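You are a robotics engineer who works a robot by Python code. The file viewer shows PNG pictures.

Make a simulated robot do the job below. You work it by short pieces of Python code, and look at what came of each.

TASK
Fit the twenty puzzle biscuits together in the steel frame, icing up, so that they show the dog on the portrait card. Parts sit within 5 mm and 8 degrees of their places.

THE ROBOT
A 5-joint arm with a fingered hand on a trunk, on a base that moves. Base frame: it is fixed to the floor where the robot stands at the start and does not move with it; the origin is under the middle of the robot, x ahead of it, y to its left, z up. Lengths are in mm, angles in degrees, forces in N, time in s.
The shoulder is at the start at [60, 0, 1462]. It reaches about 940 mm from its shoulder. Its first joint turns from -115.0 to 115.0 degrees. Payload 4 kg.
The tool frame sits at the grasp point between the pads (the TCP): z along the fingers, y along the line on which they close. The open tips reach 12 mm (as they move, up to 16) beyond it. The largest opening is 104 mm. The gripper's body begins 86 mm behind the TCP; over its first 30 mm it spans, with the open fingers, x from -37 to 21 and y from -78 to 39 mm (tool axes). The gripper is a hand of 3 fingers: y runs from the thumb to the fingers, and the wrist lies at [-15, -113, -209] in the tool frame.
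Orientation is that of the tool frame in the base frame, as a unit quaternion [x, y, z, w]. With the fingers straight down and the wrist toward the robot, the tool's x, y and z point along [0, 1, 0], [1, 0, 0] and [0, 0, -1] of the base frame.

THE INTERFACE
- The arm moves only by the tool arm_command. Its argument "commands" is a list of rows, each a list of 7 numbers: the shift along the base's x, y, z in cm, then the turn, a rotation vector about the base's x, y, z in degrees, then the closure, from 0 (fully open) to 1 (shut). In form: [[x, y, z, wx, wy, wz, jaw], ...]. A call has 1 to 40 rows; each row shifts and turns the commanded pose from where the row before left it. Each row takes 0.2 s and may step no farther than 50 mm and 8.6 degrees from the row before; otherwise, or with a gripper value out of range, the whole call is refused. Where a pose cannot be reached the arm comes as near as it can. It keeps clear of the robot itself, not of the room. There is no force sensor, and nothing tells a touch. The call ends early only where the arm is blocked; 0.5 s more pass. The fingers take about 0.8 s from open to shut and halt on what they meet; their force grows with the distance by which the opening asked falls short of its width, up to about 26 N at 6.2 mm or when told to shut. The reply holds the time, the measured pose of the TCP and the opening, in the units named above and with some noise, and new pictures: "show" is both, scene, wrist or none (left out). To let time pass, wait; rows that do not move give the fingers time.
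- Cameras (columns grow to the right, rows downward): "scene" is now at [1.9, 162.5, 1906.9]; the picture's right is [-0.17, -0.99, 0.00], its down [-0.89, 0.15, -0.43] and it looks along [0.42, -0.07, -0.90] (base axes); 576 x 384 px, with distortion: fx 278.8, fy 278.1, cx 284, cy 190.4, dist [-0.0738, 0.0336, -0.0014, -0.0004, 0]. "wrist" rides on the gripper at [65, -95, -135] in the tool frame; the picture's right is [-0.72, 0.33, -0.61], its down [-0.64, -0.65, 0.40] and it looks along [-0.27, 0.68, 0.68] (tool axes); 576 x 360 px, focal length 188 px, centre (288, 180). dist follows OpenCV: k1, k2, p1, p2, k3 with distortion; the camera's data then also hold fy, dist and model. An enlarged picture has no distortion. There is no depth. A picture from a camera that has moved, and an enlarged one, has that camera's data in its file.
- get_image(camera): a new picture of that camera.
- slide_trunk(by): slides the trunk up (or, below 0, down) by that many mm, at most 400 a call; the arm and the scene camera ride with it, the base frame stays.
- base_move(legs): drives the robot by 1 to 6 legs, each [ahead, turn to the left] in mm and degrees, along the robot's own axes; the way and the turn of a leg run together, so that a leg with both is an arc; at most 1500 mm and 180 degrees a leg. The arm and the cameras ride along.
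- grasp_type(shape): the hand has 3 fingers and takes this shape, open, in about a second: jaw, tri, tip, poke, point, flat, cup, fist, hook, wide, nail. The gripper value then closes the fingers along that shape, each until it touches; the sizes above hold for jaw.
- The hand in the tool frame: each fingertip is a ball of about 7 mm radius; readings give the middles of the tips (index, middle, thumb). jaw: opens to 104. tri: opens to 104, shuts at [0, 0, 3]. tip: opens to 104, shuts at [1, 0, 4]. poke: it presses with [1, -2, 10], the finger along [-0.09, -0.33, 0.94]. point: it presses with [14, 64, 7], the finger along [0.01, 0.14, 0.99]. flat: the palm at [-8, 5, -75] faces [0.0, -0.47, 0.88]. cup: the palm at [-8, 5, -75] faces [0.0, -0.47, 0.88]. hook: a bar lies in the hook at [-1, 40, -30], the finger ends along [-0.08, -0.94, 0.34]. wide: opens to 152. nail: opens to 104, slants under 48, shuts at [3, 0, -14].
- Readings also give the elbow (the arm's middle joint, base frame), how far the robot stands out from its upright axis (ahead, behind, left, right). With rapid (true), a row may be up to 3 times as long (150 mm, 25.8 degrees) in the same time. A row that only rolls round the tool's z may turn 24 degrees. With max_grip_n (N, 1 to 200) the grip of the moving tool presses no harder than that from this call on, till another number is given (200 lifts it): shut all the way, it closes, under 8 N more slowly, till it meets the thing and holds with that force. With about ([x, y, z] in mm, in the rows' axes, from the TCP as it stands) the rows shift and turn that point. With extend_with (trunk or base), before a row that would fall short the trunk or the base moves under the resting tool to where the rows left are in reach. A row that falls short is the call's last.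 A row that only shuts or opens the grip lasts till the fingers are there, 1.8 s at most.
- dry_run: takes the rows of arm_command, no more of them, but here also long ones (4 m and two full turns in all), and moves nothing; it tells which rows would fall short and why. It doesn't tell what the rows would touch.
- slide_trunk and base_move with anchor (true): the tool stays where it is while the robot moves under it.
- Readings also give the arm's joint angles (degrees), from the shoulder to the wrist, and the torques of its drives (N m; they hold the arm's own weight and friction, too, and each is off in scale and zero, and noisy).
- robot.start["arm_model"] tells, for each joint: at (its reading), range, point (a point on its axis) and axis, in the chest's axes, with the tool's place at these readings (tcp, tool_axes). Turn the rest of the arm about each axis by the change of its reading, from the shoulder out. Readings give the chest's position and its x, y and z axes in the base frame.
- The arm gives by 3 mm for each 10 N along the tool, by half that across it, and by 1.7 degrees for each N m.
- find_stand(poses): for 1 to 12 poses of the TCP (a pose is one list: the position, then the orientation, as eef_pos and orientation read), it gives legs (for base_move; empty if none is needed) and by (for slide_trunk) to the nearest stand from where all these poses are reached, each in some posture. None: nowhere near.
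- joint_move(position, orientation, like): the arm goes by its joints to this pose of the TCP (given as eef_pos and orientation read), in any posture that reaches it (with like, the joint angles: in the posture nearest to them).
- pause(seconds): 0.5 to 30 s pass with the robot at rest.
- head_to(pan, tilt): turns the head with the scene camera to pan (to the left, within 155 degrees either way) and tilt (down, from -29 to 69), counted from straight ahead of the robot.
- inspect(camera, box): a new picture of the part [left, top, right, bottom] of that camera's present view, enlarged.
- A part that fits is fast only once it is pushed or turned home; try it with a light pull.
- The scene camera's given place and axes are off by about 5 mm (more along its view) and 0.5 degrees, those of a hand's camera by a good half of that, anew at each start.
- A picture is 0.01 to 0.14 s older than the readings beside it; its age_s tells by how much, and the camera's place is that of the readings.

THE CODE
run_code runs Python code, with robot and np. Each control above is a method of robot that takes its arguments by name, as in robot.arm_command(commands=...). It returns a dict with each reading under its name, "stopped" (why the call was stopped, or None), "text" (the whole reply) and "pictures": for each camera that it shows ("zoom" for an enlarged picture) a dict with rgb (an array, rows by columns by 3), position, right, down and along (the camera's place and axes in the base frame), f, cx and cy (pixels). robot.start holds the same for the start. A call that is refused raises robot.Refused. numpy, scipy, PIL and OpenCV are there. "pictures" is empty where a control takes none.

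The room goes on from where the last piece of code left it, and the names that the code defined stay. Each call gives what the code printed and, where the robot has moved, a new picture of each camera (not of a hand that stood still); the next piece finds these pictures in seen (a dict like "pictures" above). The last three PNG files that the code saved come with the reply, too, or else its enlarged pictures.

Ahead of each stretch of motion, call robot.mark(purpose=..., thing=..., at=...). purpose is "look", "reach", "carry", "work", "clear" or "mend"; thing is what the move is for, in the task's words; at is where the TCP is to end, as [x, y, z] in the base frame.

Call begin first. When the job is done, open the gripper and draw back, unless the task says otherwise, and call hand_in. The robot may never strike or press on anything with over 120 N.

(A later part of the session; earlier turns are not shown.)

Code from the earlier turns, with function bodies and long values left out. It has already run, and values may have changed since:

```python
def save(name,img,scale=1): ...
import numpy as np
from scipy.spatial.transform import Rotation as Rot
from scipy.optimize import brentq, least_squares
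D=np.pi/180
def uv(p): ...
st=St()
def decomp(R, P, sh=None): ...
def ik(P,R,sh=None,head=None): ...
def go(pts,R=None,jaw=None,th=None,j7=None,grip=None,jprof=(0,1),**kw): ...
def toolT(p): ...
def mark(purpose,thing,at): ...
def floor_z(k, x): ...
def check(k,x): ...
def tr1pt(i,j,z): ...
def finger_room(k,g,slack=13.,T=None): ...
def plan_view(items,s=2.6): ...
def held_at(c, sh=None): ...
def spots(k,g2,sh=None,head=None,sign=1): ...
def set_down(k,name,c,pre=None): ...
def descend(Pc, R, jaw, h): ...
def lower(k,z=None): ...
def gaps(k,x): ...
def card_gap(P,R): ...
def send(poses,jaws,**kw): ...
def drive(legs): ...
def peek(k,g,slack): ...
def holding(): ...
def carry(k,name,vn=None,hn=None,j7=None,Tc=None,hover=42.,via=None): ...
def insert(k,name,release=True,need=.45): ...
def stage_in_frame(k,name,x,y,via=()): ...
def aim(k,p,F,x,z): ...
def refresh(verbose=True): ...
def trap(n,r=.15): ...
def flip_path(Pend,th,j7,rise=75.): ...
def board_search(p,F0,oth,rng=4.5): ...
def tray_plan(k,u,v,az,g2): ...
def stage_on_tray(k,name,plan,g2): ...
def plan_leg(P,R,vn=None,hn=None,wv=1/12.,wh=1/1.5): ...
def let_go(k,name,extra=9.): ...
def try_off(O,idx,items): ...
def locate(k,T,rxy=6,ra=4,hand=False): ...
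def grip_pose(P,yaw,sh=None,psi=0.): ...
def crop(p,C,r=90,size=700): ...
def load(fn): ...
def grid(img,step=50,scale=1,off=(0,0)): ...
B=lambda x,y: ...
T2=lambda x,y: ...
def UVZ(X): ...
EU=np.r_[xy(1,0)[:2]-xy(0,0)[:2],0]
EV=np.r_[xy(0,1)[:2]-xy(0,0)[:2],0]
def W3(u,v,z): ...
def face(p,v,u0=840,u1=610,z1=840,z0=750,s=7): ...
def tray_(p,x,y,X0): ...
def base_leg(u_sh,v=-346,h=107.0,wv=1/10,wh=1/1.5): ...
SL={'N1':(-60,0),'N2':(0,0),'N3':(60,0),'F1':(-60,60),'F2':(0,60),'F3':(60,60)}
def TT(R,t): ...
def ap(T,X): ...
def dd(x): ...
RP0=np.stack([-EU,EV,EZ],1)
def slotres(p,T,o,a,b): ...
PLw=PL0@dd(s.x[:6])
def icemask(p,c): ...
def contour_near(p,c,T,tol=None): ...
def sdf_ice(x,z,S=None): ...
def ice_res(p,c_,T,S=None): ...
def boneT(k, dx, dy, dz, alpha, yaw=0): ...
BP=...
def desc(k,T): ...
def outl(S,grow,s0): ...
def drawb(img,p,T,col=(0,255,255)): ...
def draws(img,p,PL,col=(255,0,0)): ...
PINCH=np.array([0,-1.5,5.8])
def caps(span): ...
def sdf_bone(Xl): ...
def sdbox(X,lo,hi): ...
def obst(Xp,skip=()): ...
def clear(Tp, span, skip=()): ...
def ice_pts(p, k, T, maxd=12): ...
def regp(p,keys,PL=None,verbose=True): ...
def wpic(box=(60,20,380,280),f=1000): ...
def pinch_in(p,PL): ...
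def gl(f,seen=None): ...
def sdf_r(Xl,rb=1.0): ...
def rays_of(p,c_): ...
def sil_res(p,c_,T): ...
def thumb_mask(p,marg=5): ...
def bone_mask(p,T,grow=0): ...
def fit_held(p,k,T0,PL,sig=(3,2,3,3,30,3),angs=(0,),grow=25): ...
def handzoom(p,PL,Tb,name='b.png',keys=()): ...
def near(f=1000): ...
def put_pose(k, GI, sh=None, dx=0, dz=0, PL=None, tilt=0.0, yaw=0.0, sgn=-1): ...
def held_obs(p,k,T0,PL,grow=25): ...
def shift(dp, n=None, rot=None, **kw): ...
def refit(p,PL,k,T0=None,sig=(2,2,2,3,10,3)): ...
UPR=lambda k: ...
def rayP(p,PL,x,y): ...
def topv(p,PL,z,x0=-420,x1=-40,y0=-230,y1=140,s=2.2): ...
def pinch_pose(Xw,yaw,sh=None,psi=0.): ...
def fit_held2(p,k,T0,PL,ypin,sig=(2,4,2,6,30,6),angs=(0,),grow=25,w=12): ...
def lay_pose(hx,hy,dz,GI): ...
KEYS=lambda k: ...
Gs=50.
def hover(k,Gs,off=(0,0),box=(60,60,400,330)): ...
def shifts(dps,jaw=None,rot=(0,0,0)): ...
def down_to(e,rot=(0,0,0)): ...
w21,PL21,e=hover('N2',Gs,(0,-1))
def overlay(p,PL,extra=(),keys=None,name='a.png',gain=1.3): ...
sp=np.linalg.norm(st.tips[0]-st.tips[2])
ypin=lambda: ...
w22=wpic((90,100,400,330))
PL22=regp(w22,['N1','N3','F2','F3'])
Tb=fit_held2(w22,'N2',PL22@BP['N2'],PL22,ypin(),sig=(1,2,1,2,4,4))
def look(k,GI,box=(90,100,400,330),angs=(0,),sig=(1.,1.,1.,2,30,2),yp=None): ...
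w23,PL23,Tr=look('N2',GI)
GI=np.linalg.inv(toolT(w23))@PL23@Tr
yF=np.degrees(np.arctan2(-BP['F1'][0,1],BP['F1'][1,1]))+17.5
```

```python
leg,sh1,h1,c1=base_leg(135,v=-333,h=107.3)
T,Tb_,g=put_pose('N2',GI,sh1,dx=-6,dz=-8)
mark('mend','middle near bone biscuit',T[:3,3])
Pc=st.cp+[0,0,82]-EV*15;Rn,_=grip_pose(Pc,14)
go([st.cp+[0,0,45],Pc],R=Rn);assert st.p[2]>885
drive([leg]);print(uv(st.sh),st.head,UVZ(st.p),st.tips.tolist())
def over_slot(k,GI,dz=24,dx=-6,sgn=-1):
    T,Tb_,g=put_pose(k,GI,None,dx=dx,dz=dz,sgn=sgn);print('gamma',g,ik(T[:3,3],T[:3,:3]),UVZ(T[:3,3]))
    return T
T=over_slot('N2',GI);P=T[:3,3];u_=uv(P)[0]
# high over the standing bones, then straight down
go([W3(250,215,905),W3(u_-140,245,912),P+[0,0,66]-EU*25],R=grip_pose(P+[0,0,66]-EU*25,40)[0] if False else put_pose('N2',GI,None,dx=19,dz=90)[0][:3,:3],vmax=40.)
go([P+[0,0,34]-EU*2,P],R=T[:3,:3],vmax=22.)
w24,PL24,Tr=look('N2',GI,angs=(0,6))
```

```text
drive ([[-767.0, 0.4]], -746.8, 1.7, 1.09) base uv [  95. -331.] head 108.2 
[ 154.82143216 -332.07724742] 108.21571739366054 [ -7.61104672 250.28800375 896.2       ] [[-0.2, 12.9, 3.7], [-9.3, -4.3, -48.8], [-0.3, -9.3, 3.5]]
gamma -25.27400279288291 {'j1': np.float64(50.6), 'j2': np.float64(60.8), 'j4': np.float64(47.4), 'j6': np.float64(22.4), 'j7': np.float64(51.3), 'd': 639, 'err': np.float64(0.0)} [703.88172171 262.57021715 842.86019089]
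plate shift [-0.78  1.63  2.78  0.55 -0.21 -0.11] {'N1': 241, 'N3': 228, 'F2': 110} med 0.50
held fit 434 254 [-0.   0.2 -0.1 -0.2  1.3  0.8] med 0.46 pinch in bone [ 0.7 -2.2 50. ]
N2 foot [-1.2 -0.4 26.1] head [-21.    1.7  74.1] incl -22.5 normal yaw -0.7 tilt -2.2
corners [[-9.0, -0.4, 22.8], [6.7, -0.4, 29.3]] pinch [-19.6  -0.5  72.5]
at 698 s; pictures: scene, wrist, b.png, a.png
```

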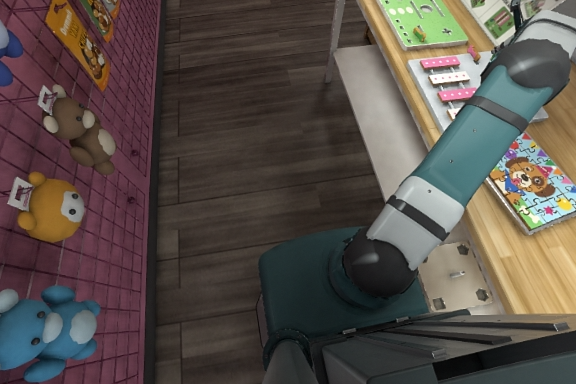

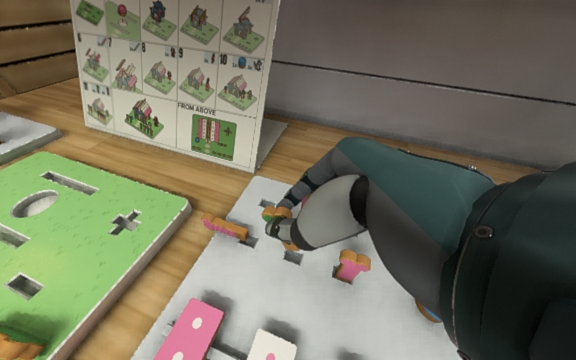

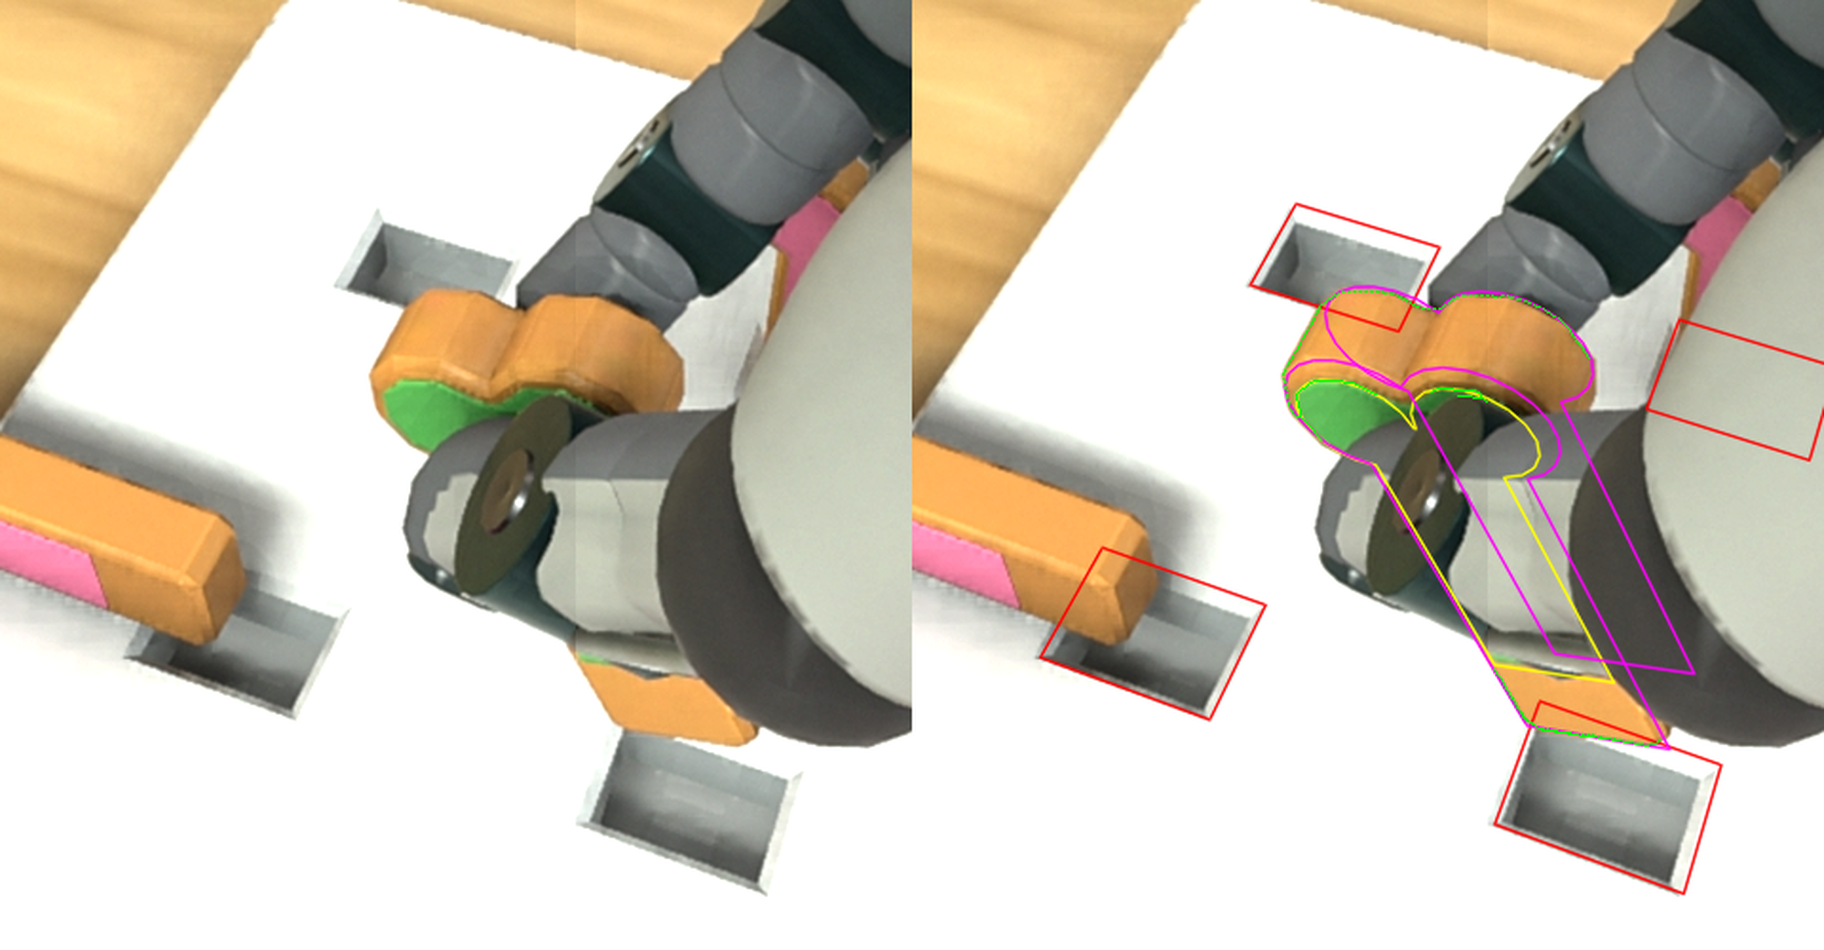

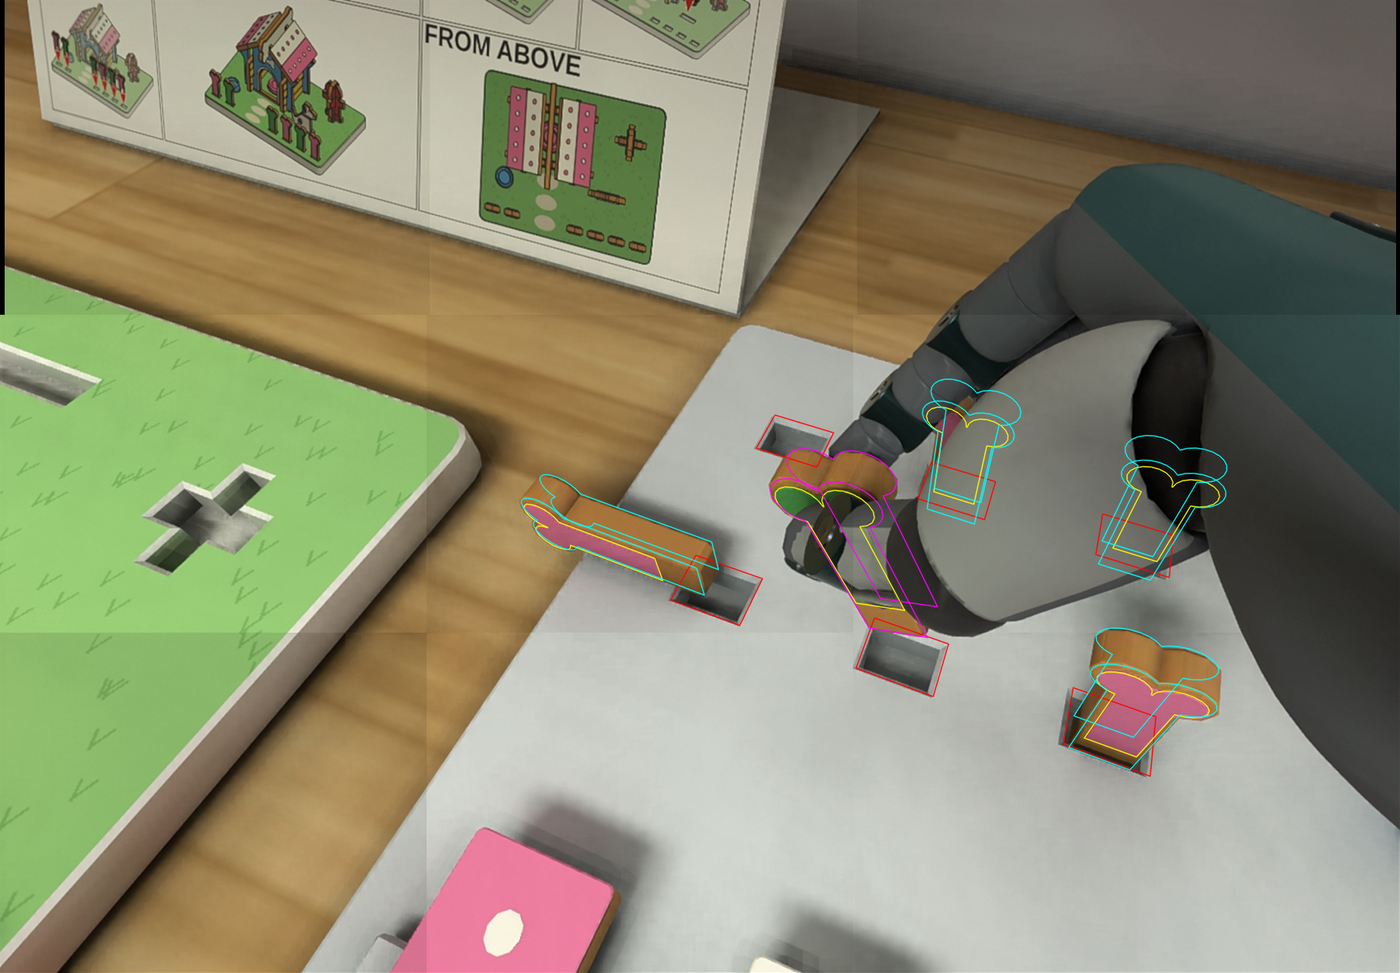

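```python
def to_mouth(k,p,PL,Tr,Ax,Az=2.5,sgn=-1,fix=0.7):
    Y=Tr[:3,1];rot=np.array([-np.degrees(np.arcsin(Y[2])),0,-np.degrees(np.arctan2(-Y[0],Y[1]))])*fix
    pin=pinch_in(p,PL)[:3,3];A=ap(Tr,[sgn*8.5,0,0])[0];A=pin+Rot.from_rotvec(rot*D).as_matrix()@(A-pin)
    down_to(A-np.array([SL[k][0]+Ax,SL[k][1]-0.2,Az]),rot=rot)
GI=np.linalg.inv(toolT(w24))@PL24@Tr
to_mouth('N2',w24,PL24,Tr,-7.2)
w25,PL25,Tr=look('N2',GI)
```

```text
plate shift [-1.76  0.47  2.09  0.63  0.04 -0.04] {'N1': 264, 'N3': 217, 'F2': 98} med 0.52
held fit 439 252 [-0.1  0.  -0.1 -0.3  0.  -0.1] med 0.43 pinch in bone [ 0.8 -2.2 50.1]
N2 foot [ 0.7 -1.8  3.6] head [-19.   -0.7  51.7] incl -22.2 normal yaw -0.6 tilt -1.1
corners [[-7.2, -1.8, 0.3], [8.5, -1.8, 6.8]] pinch [-17.6  -2.9  50.2]
at 700 s; pictures: scene, wrist, b.png, a.png
```

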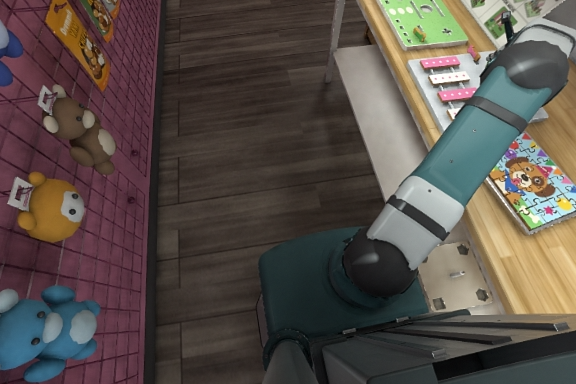

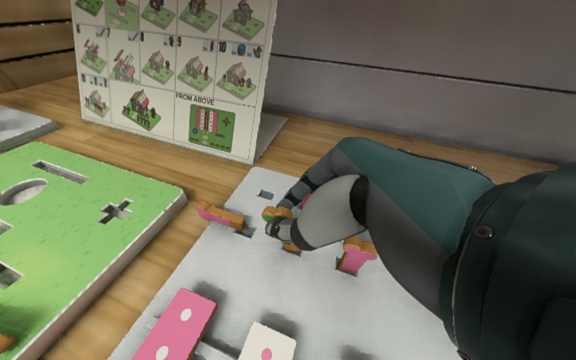

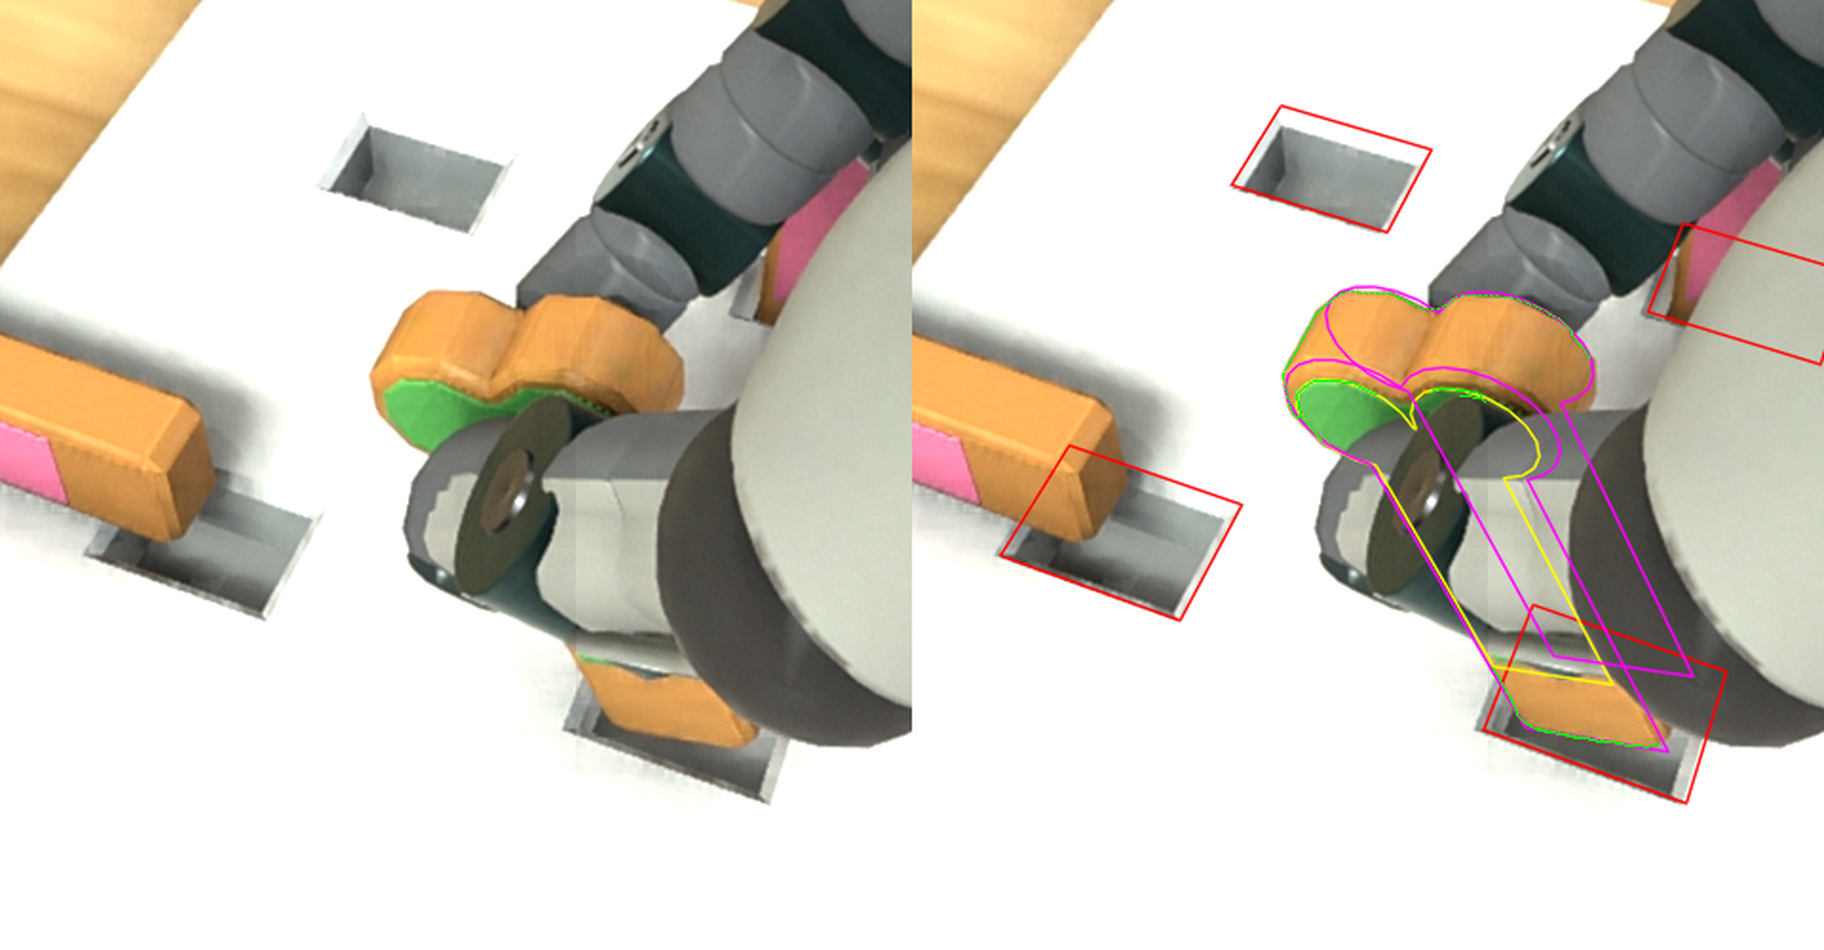

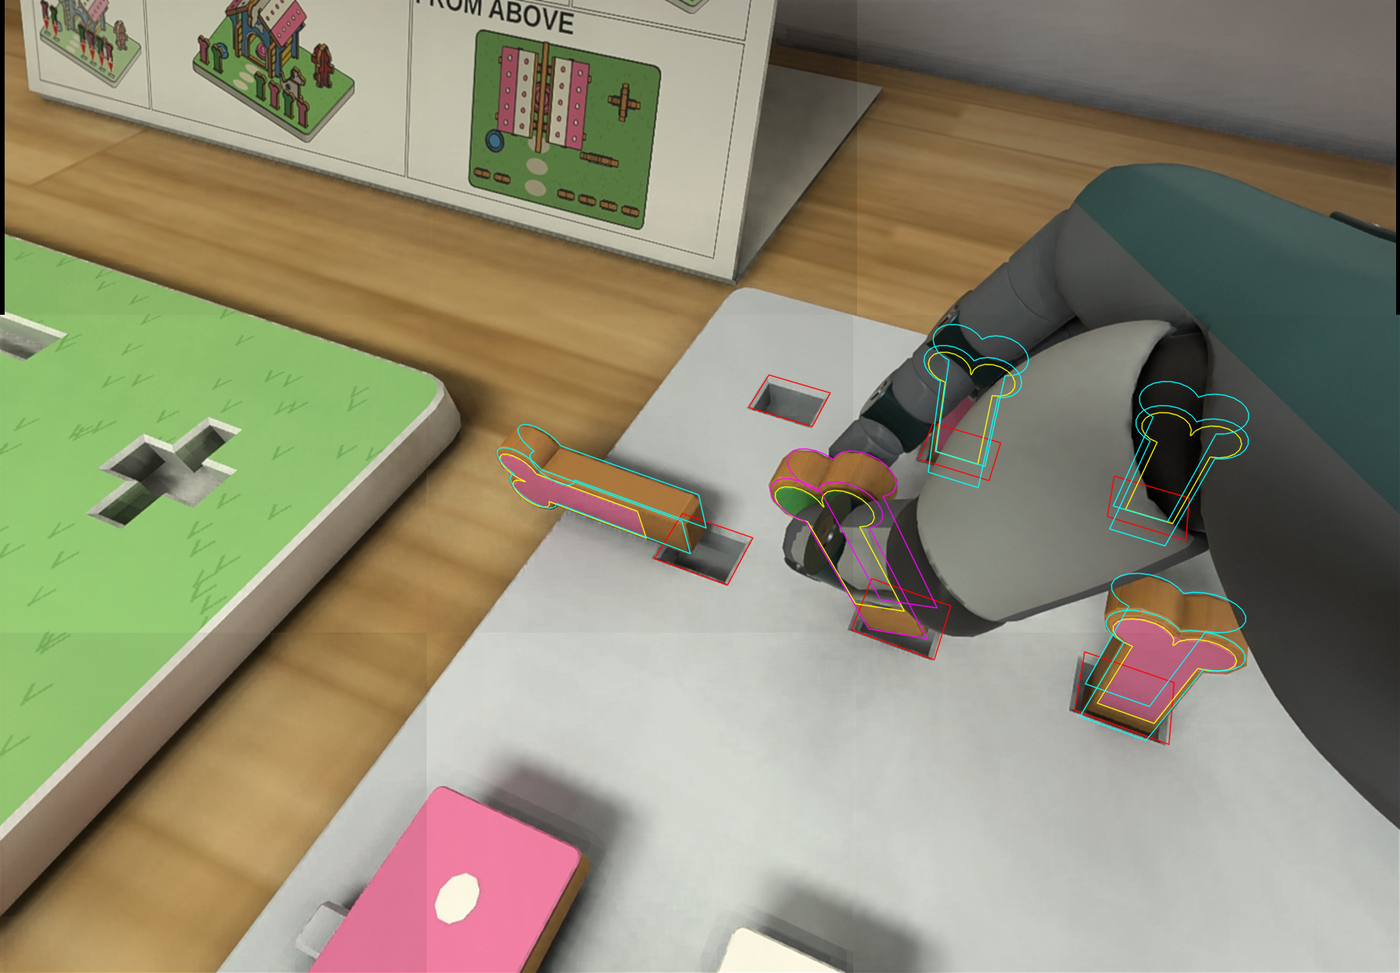

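```python
GI=np.linalg.inv(toolT(w25))@PL25@Tr
shifts([(0.3,1.2,-1),(0.9,1.4,-3.8),(2.2,1.3,-6.5),(4.7,1.1,-8.4),(7.5,.9,-9.2)])
w26,PL26,Tr=look('N2',GI,angs=(0,8));print(st.tips.tolist())
```

```text
plate shift [-0.46 -0.28  2.05  0.05  0.03  0.04] {'N1': 206, 'N3': 225, 'F2': 241} med 0.69
held fit 375 213 [-0.6 -0.2  2.9  0.6  3.2  0.5] med 0.54 pinch in bone [ 1.4 -2.1 47.3]
N2 foot [ 3.1 -0.6 -2.8] head [-14.3  -0.3  46.2] incl -19.6 normal yaw -0.0 tilt -0.4
corners [[-4.9, -0.6, -5.6], [11.1, -0.6, 0.1]] pinch [-11.4  -2.4  42.3]
[[0.8, 13.3, 3.6], [-9.3, -4.3, -48.8], [-0.3, -9.3, 3.5]]
at 701 s; pictures: scene, wrist, b.png, a.png
```

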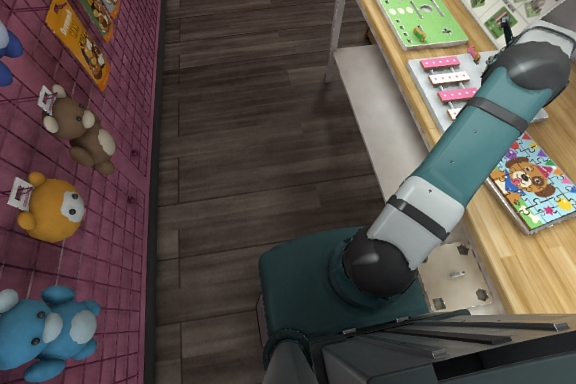

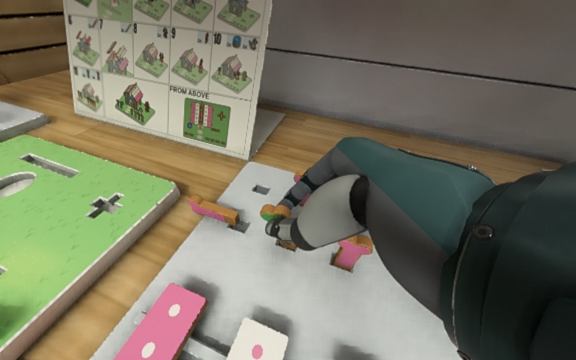

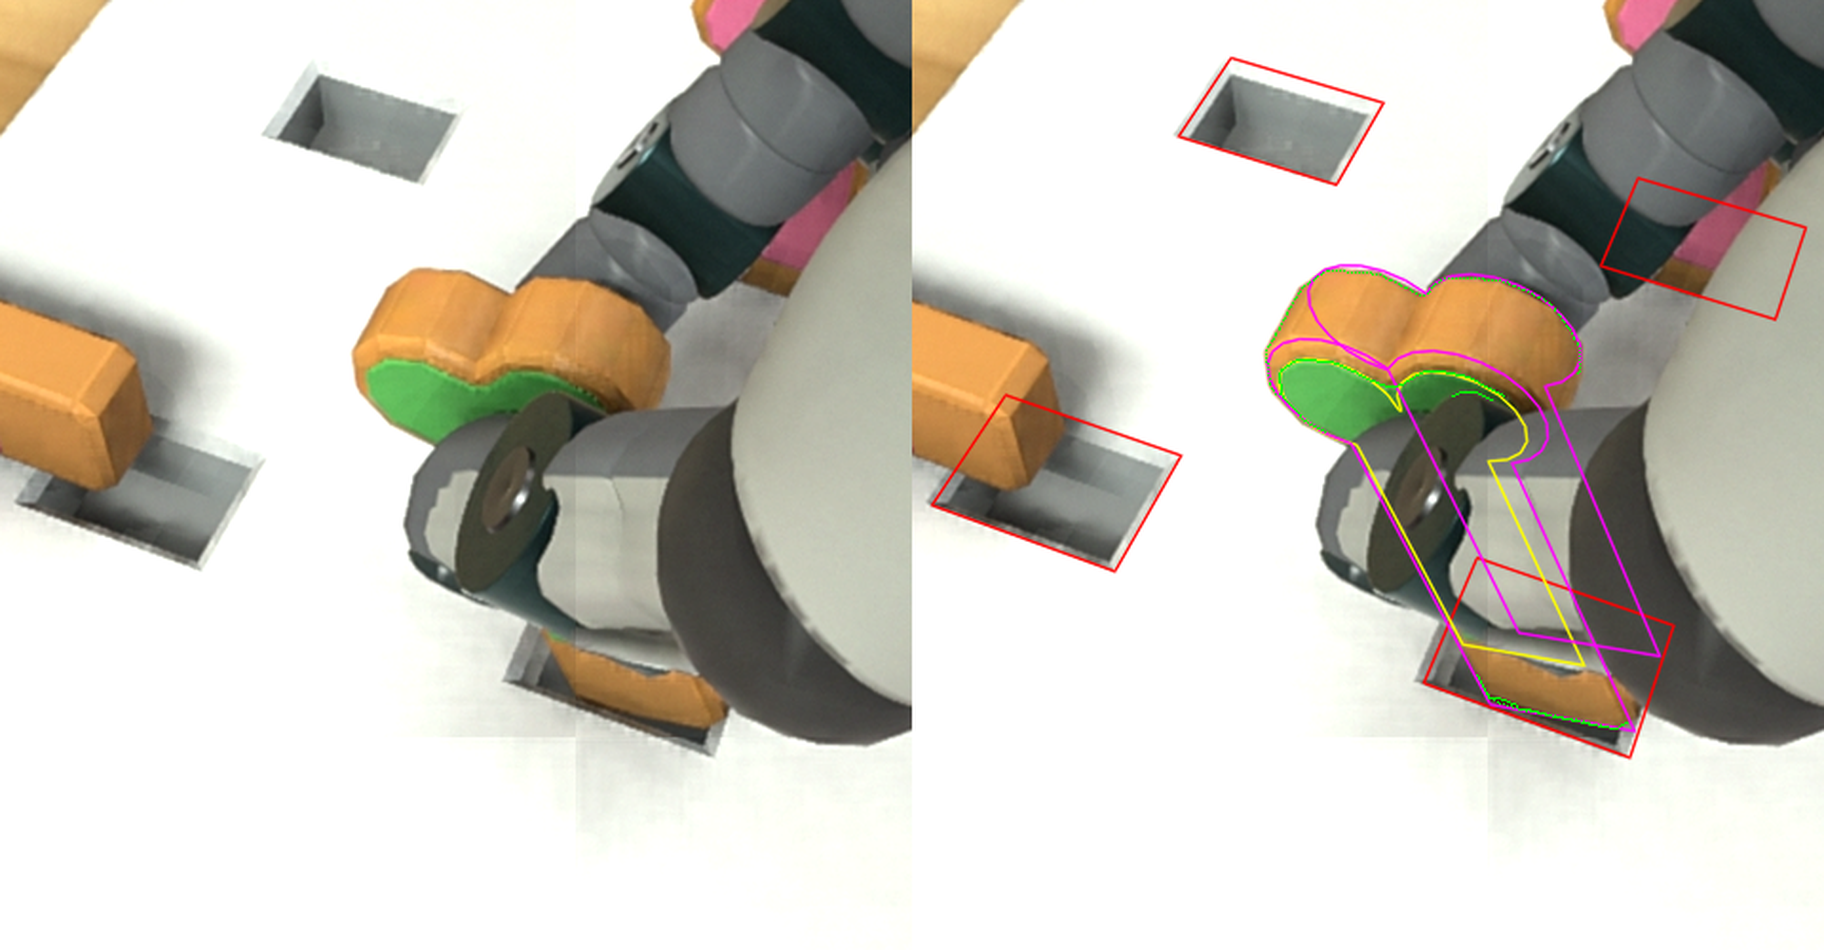

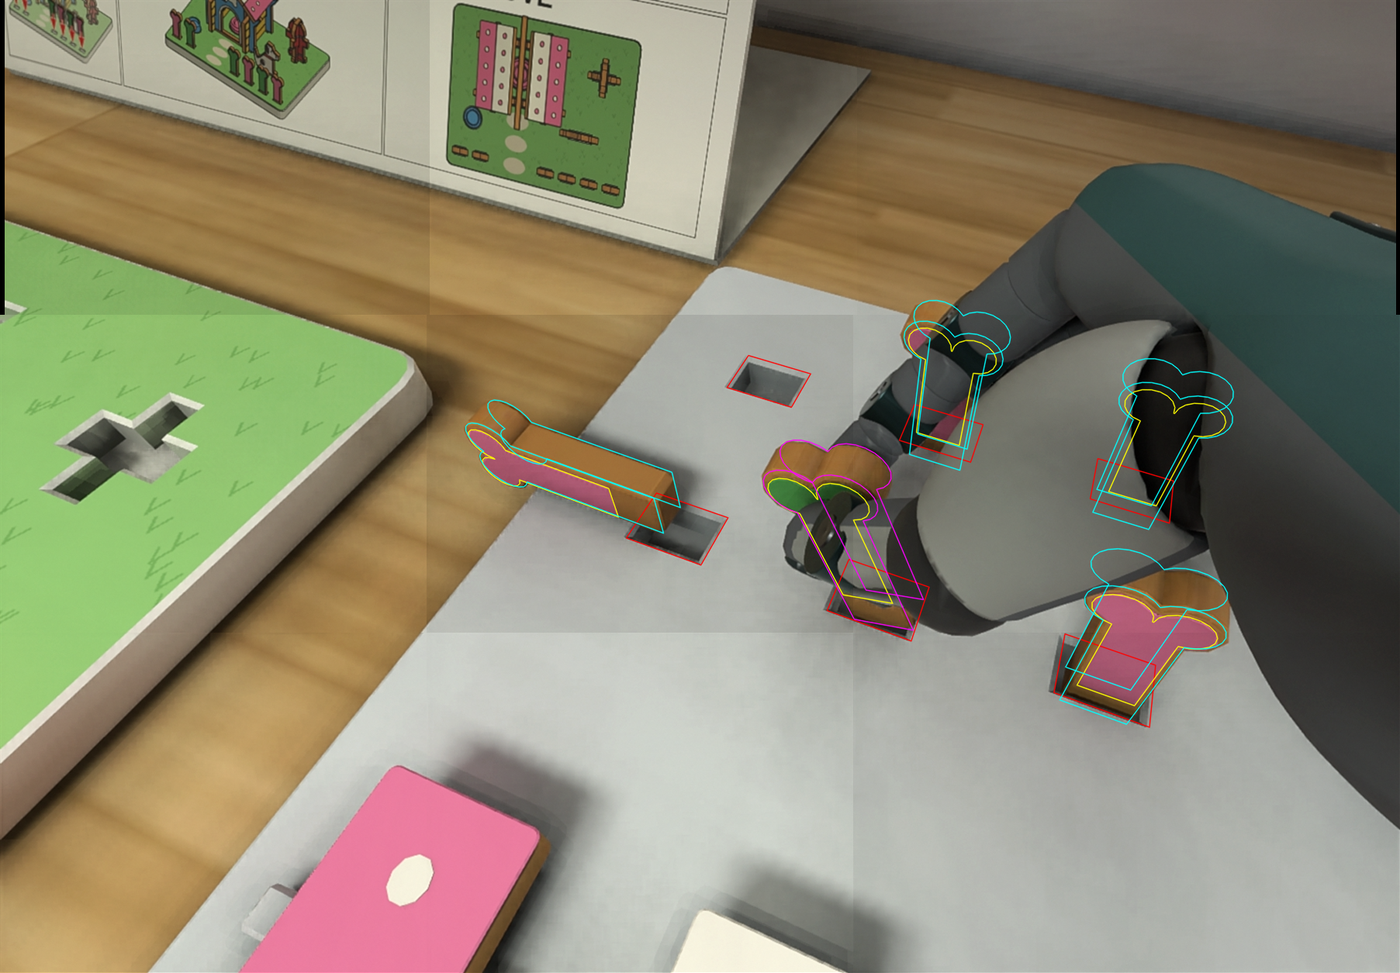

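```python
BP['N3']=boneT('N3',0.9,0,-10.55,0)
GI=np.linalg.inv(toolT(w26))@PL26@Tr
shifts([(-2.2,0.3,0.2),(-3.2,.4,-1),(-3.2,.4,-3),(-2.8,.4,-4.6)])
w27,PL27,Tr=look('N2',GI);print(st.tips.tolist())
```

```text
plate shift [-2.41  1.42  0.7   0.18  0.23  0.04] {'N1': 212, 'N3': 235, 'F2': 185} med 0.40
held fit 417 255 [-0.9 -0.4  3.7 -1.5 -5.9 -0.5] med 0.70 pinch in bone [ 1.9 -1.5 43.4]
N2 foot [ 3.7 -1.3 -2. ] head [-18.5   0.4  45. ] incl -25.2 normal yaw -1.3 tilt -1.5
corners [[-4.0, -1.2, -5.6], [11.4, -1.4, 1.6]] pinch [-13.1  -1.4  38.1]
[[0.8, 13.3, 3.6], [-9.3, -4.3, -48.8], [0.6, -9.5, 3.1]]
at 702 s; pictures: scene, wrist, b.png, a.png
```

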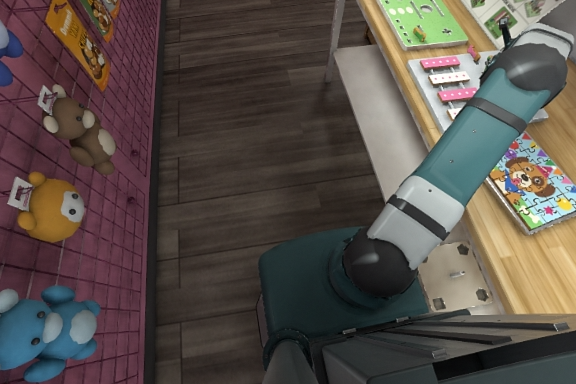

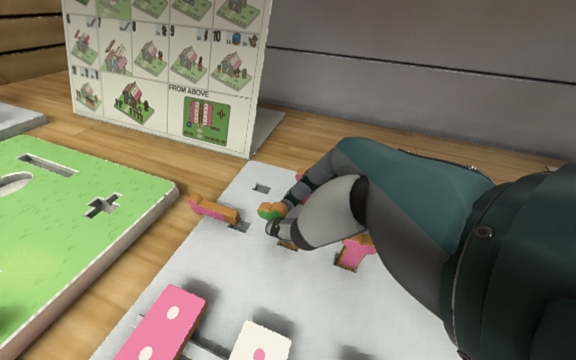

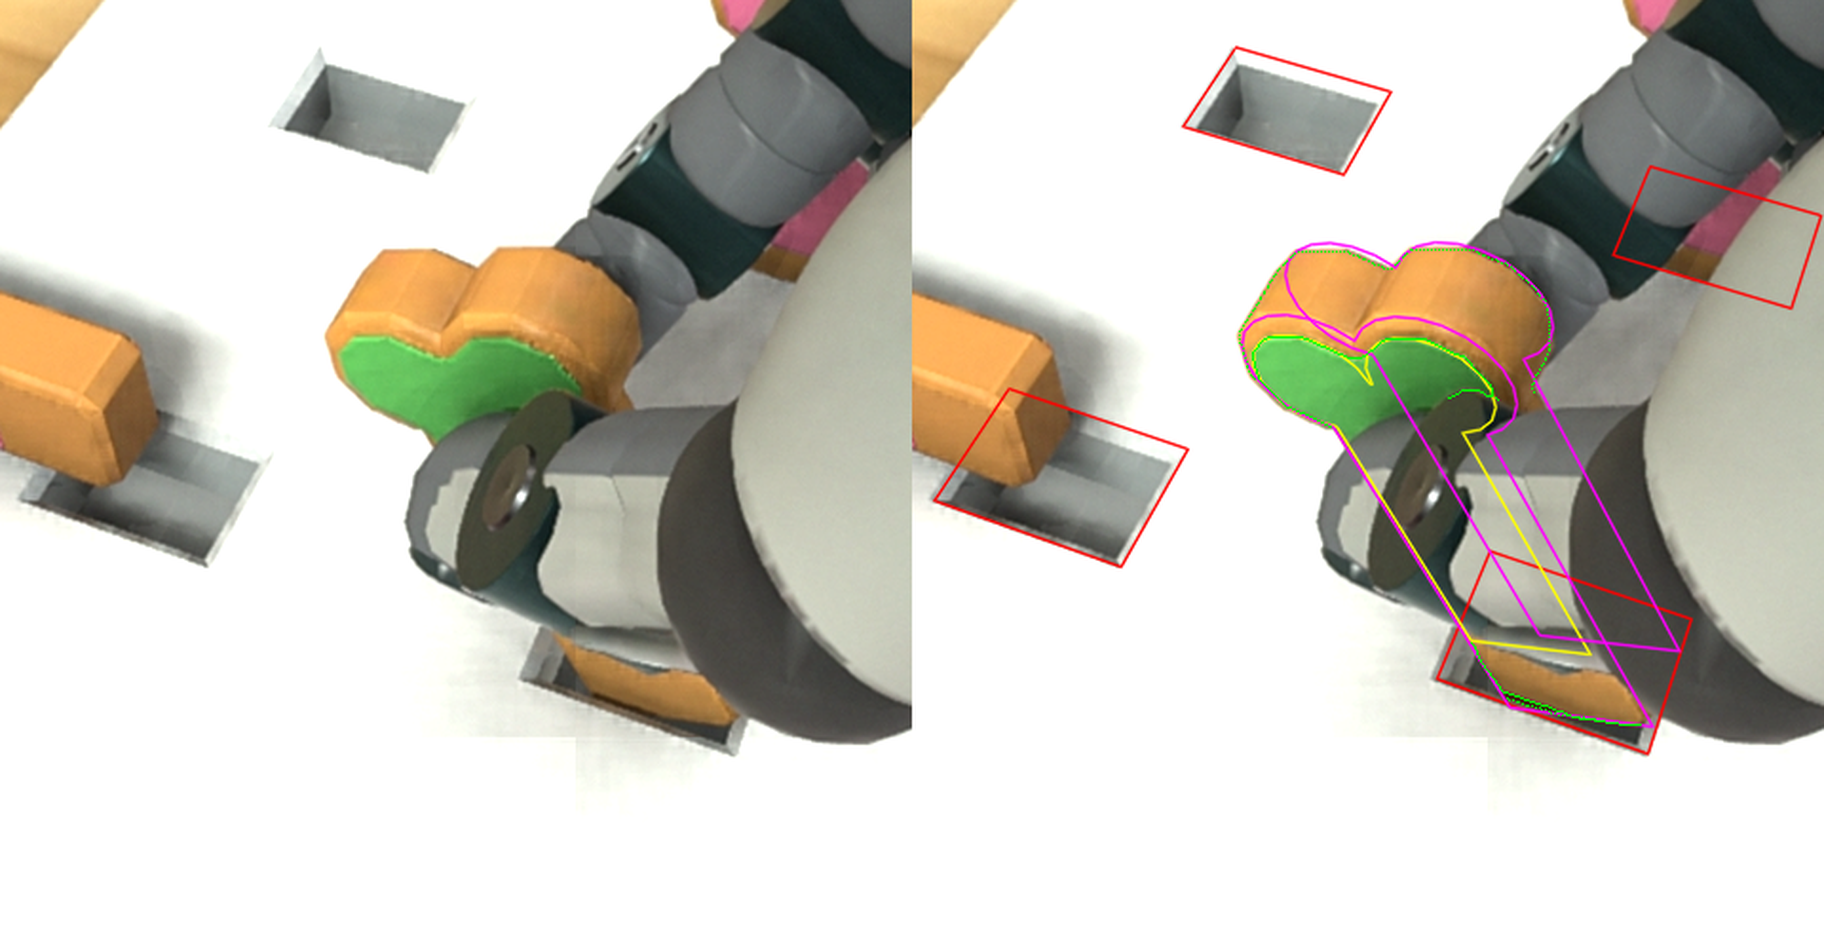

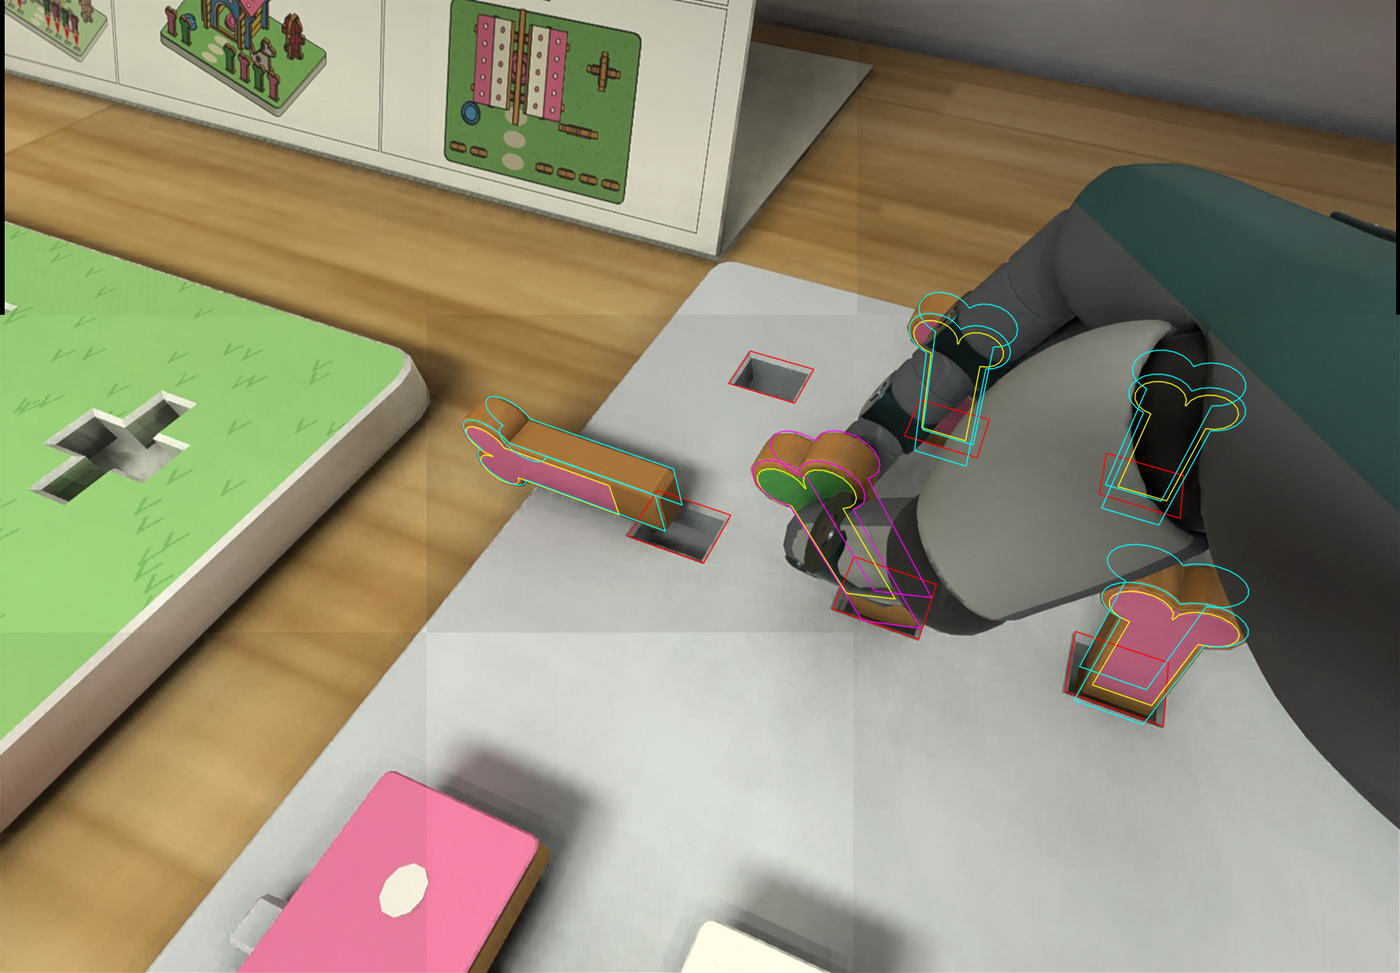

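```python
GI=np.linalg.inv(toolT(w27))@PL27@Tr
shifts([(-.6,0,2.2),(-1.6,.2,3.8),(-3.6,.3,4),(-5,.3,3.8)])
w28,PL28,Tr=look('N2',GI,yp=-2.2);print(st.tips.tolist())
```

```text
plate shift [-1.29  1.02  1.78  0.25 -0.02  0.  ] {'N1': 210, 'N3': 226, 'F2': 60} med 0.40
held fit 423 258 [-0.1  0.1 -0.4  0.2  1.1  0.7] med 0.47 pinch in bone [ 2.  -1.7 43.8]
N2 foot [-0.4 -0.2  0. ] head [-21.5   1.4  47.5] incl -24.0 normal yaw -0.4 tilt -1.7
corners [[-8.1, -0.2, -3.4], [7.4, -0.1, 3.5]] pinch [-16.4  -0.6  40.8]
[[0.8, 13.3, 3.6], [-9.3, -4.3, -48.8], [0.6, -9.5, 3.1]]
at 703 s; pictures: scene, wrist, b.png, a.png
```

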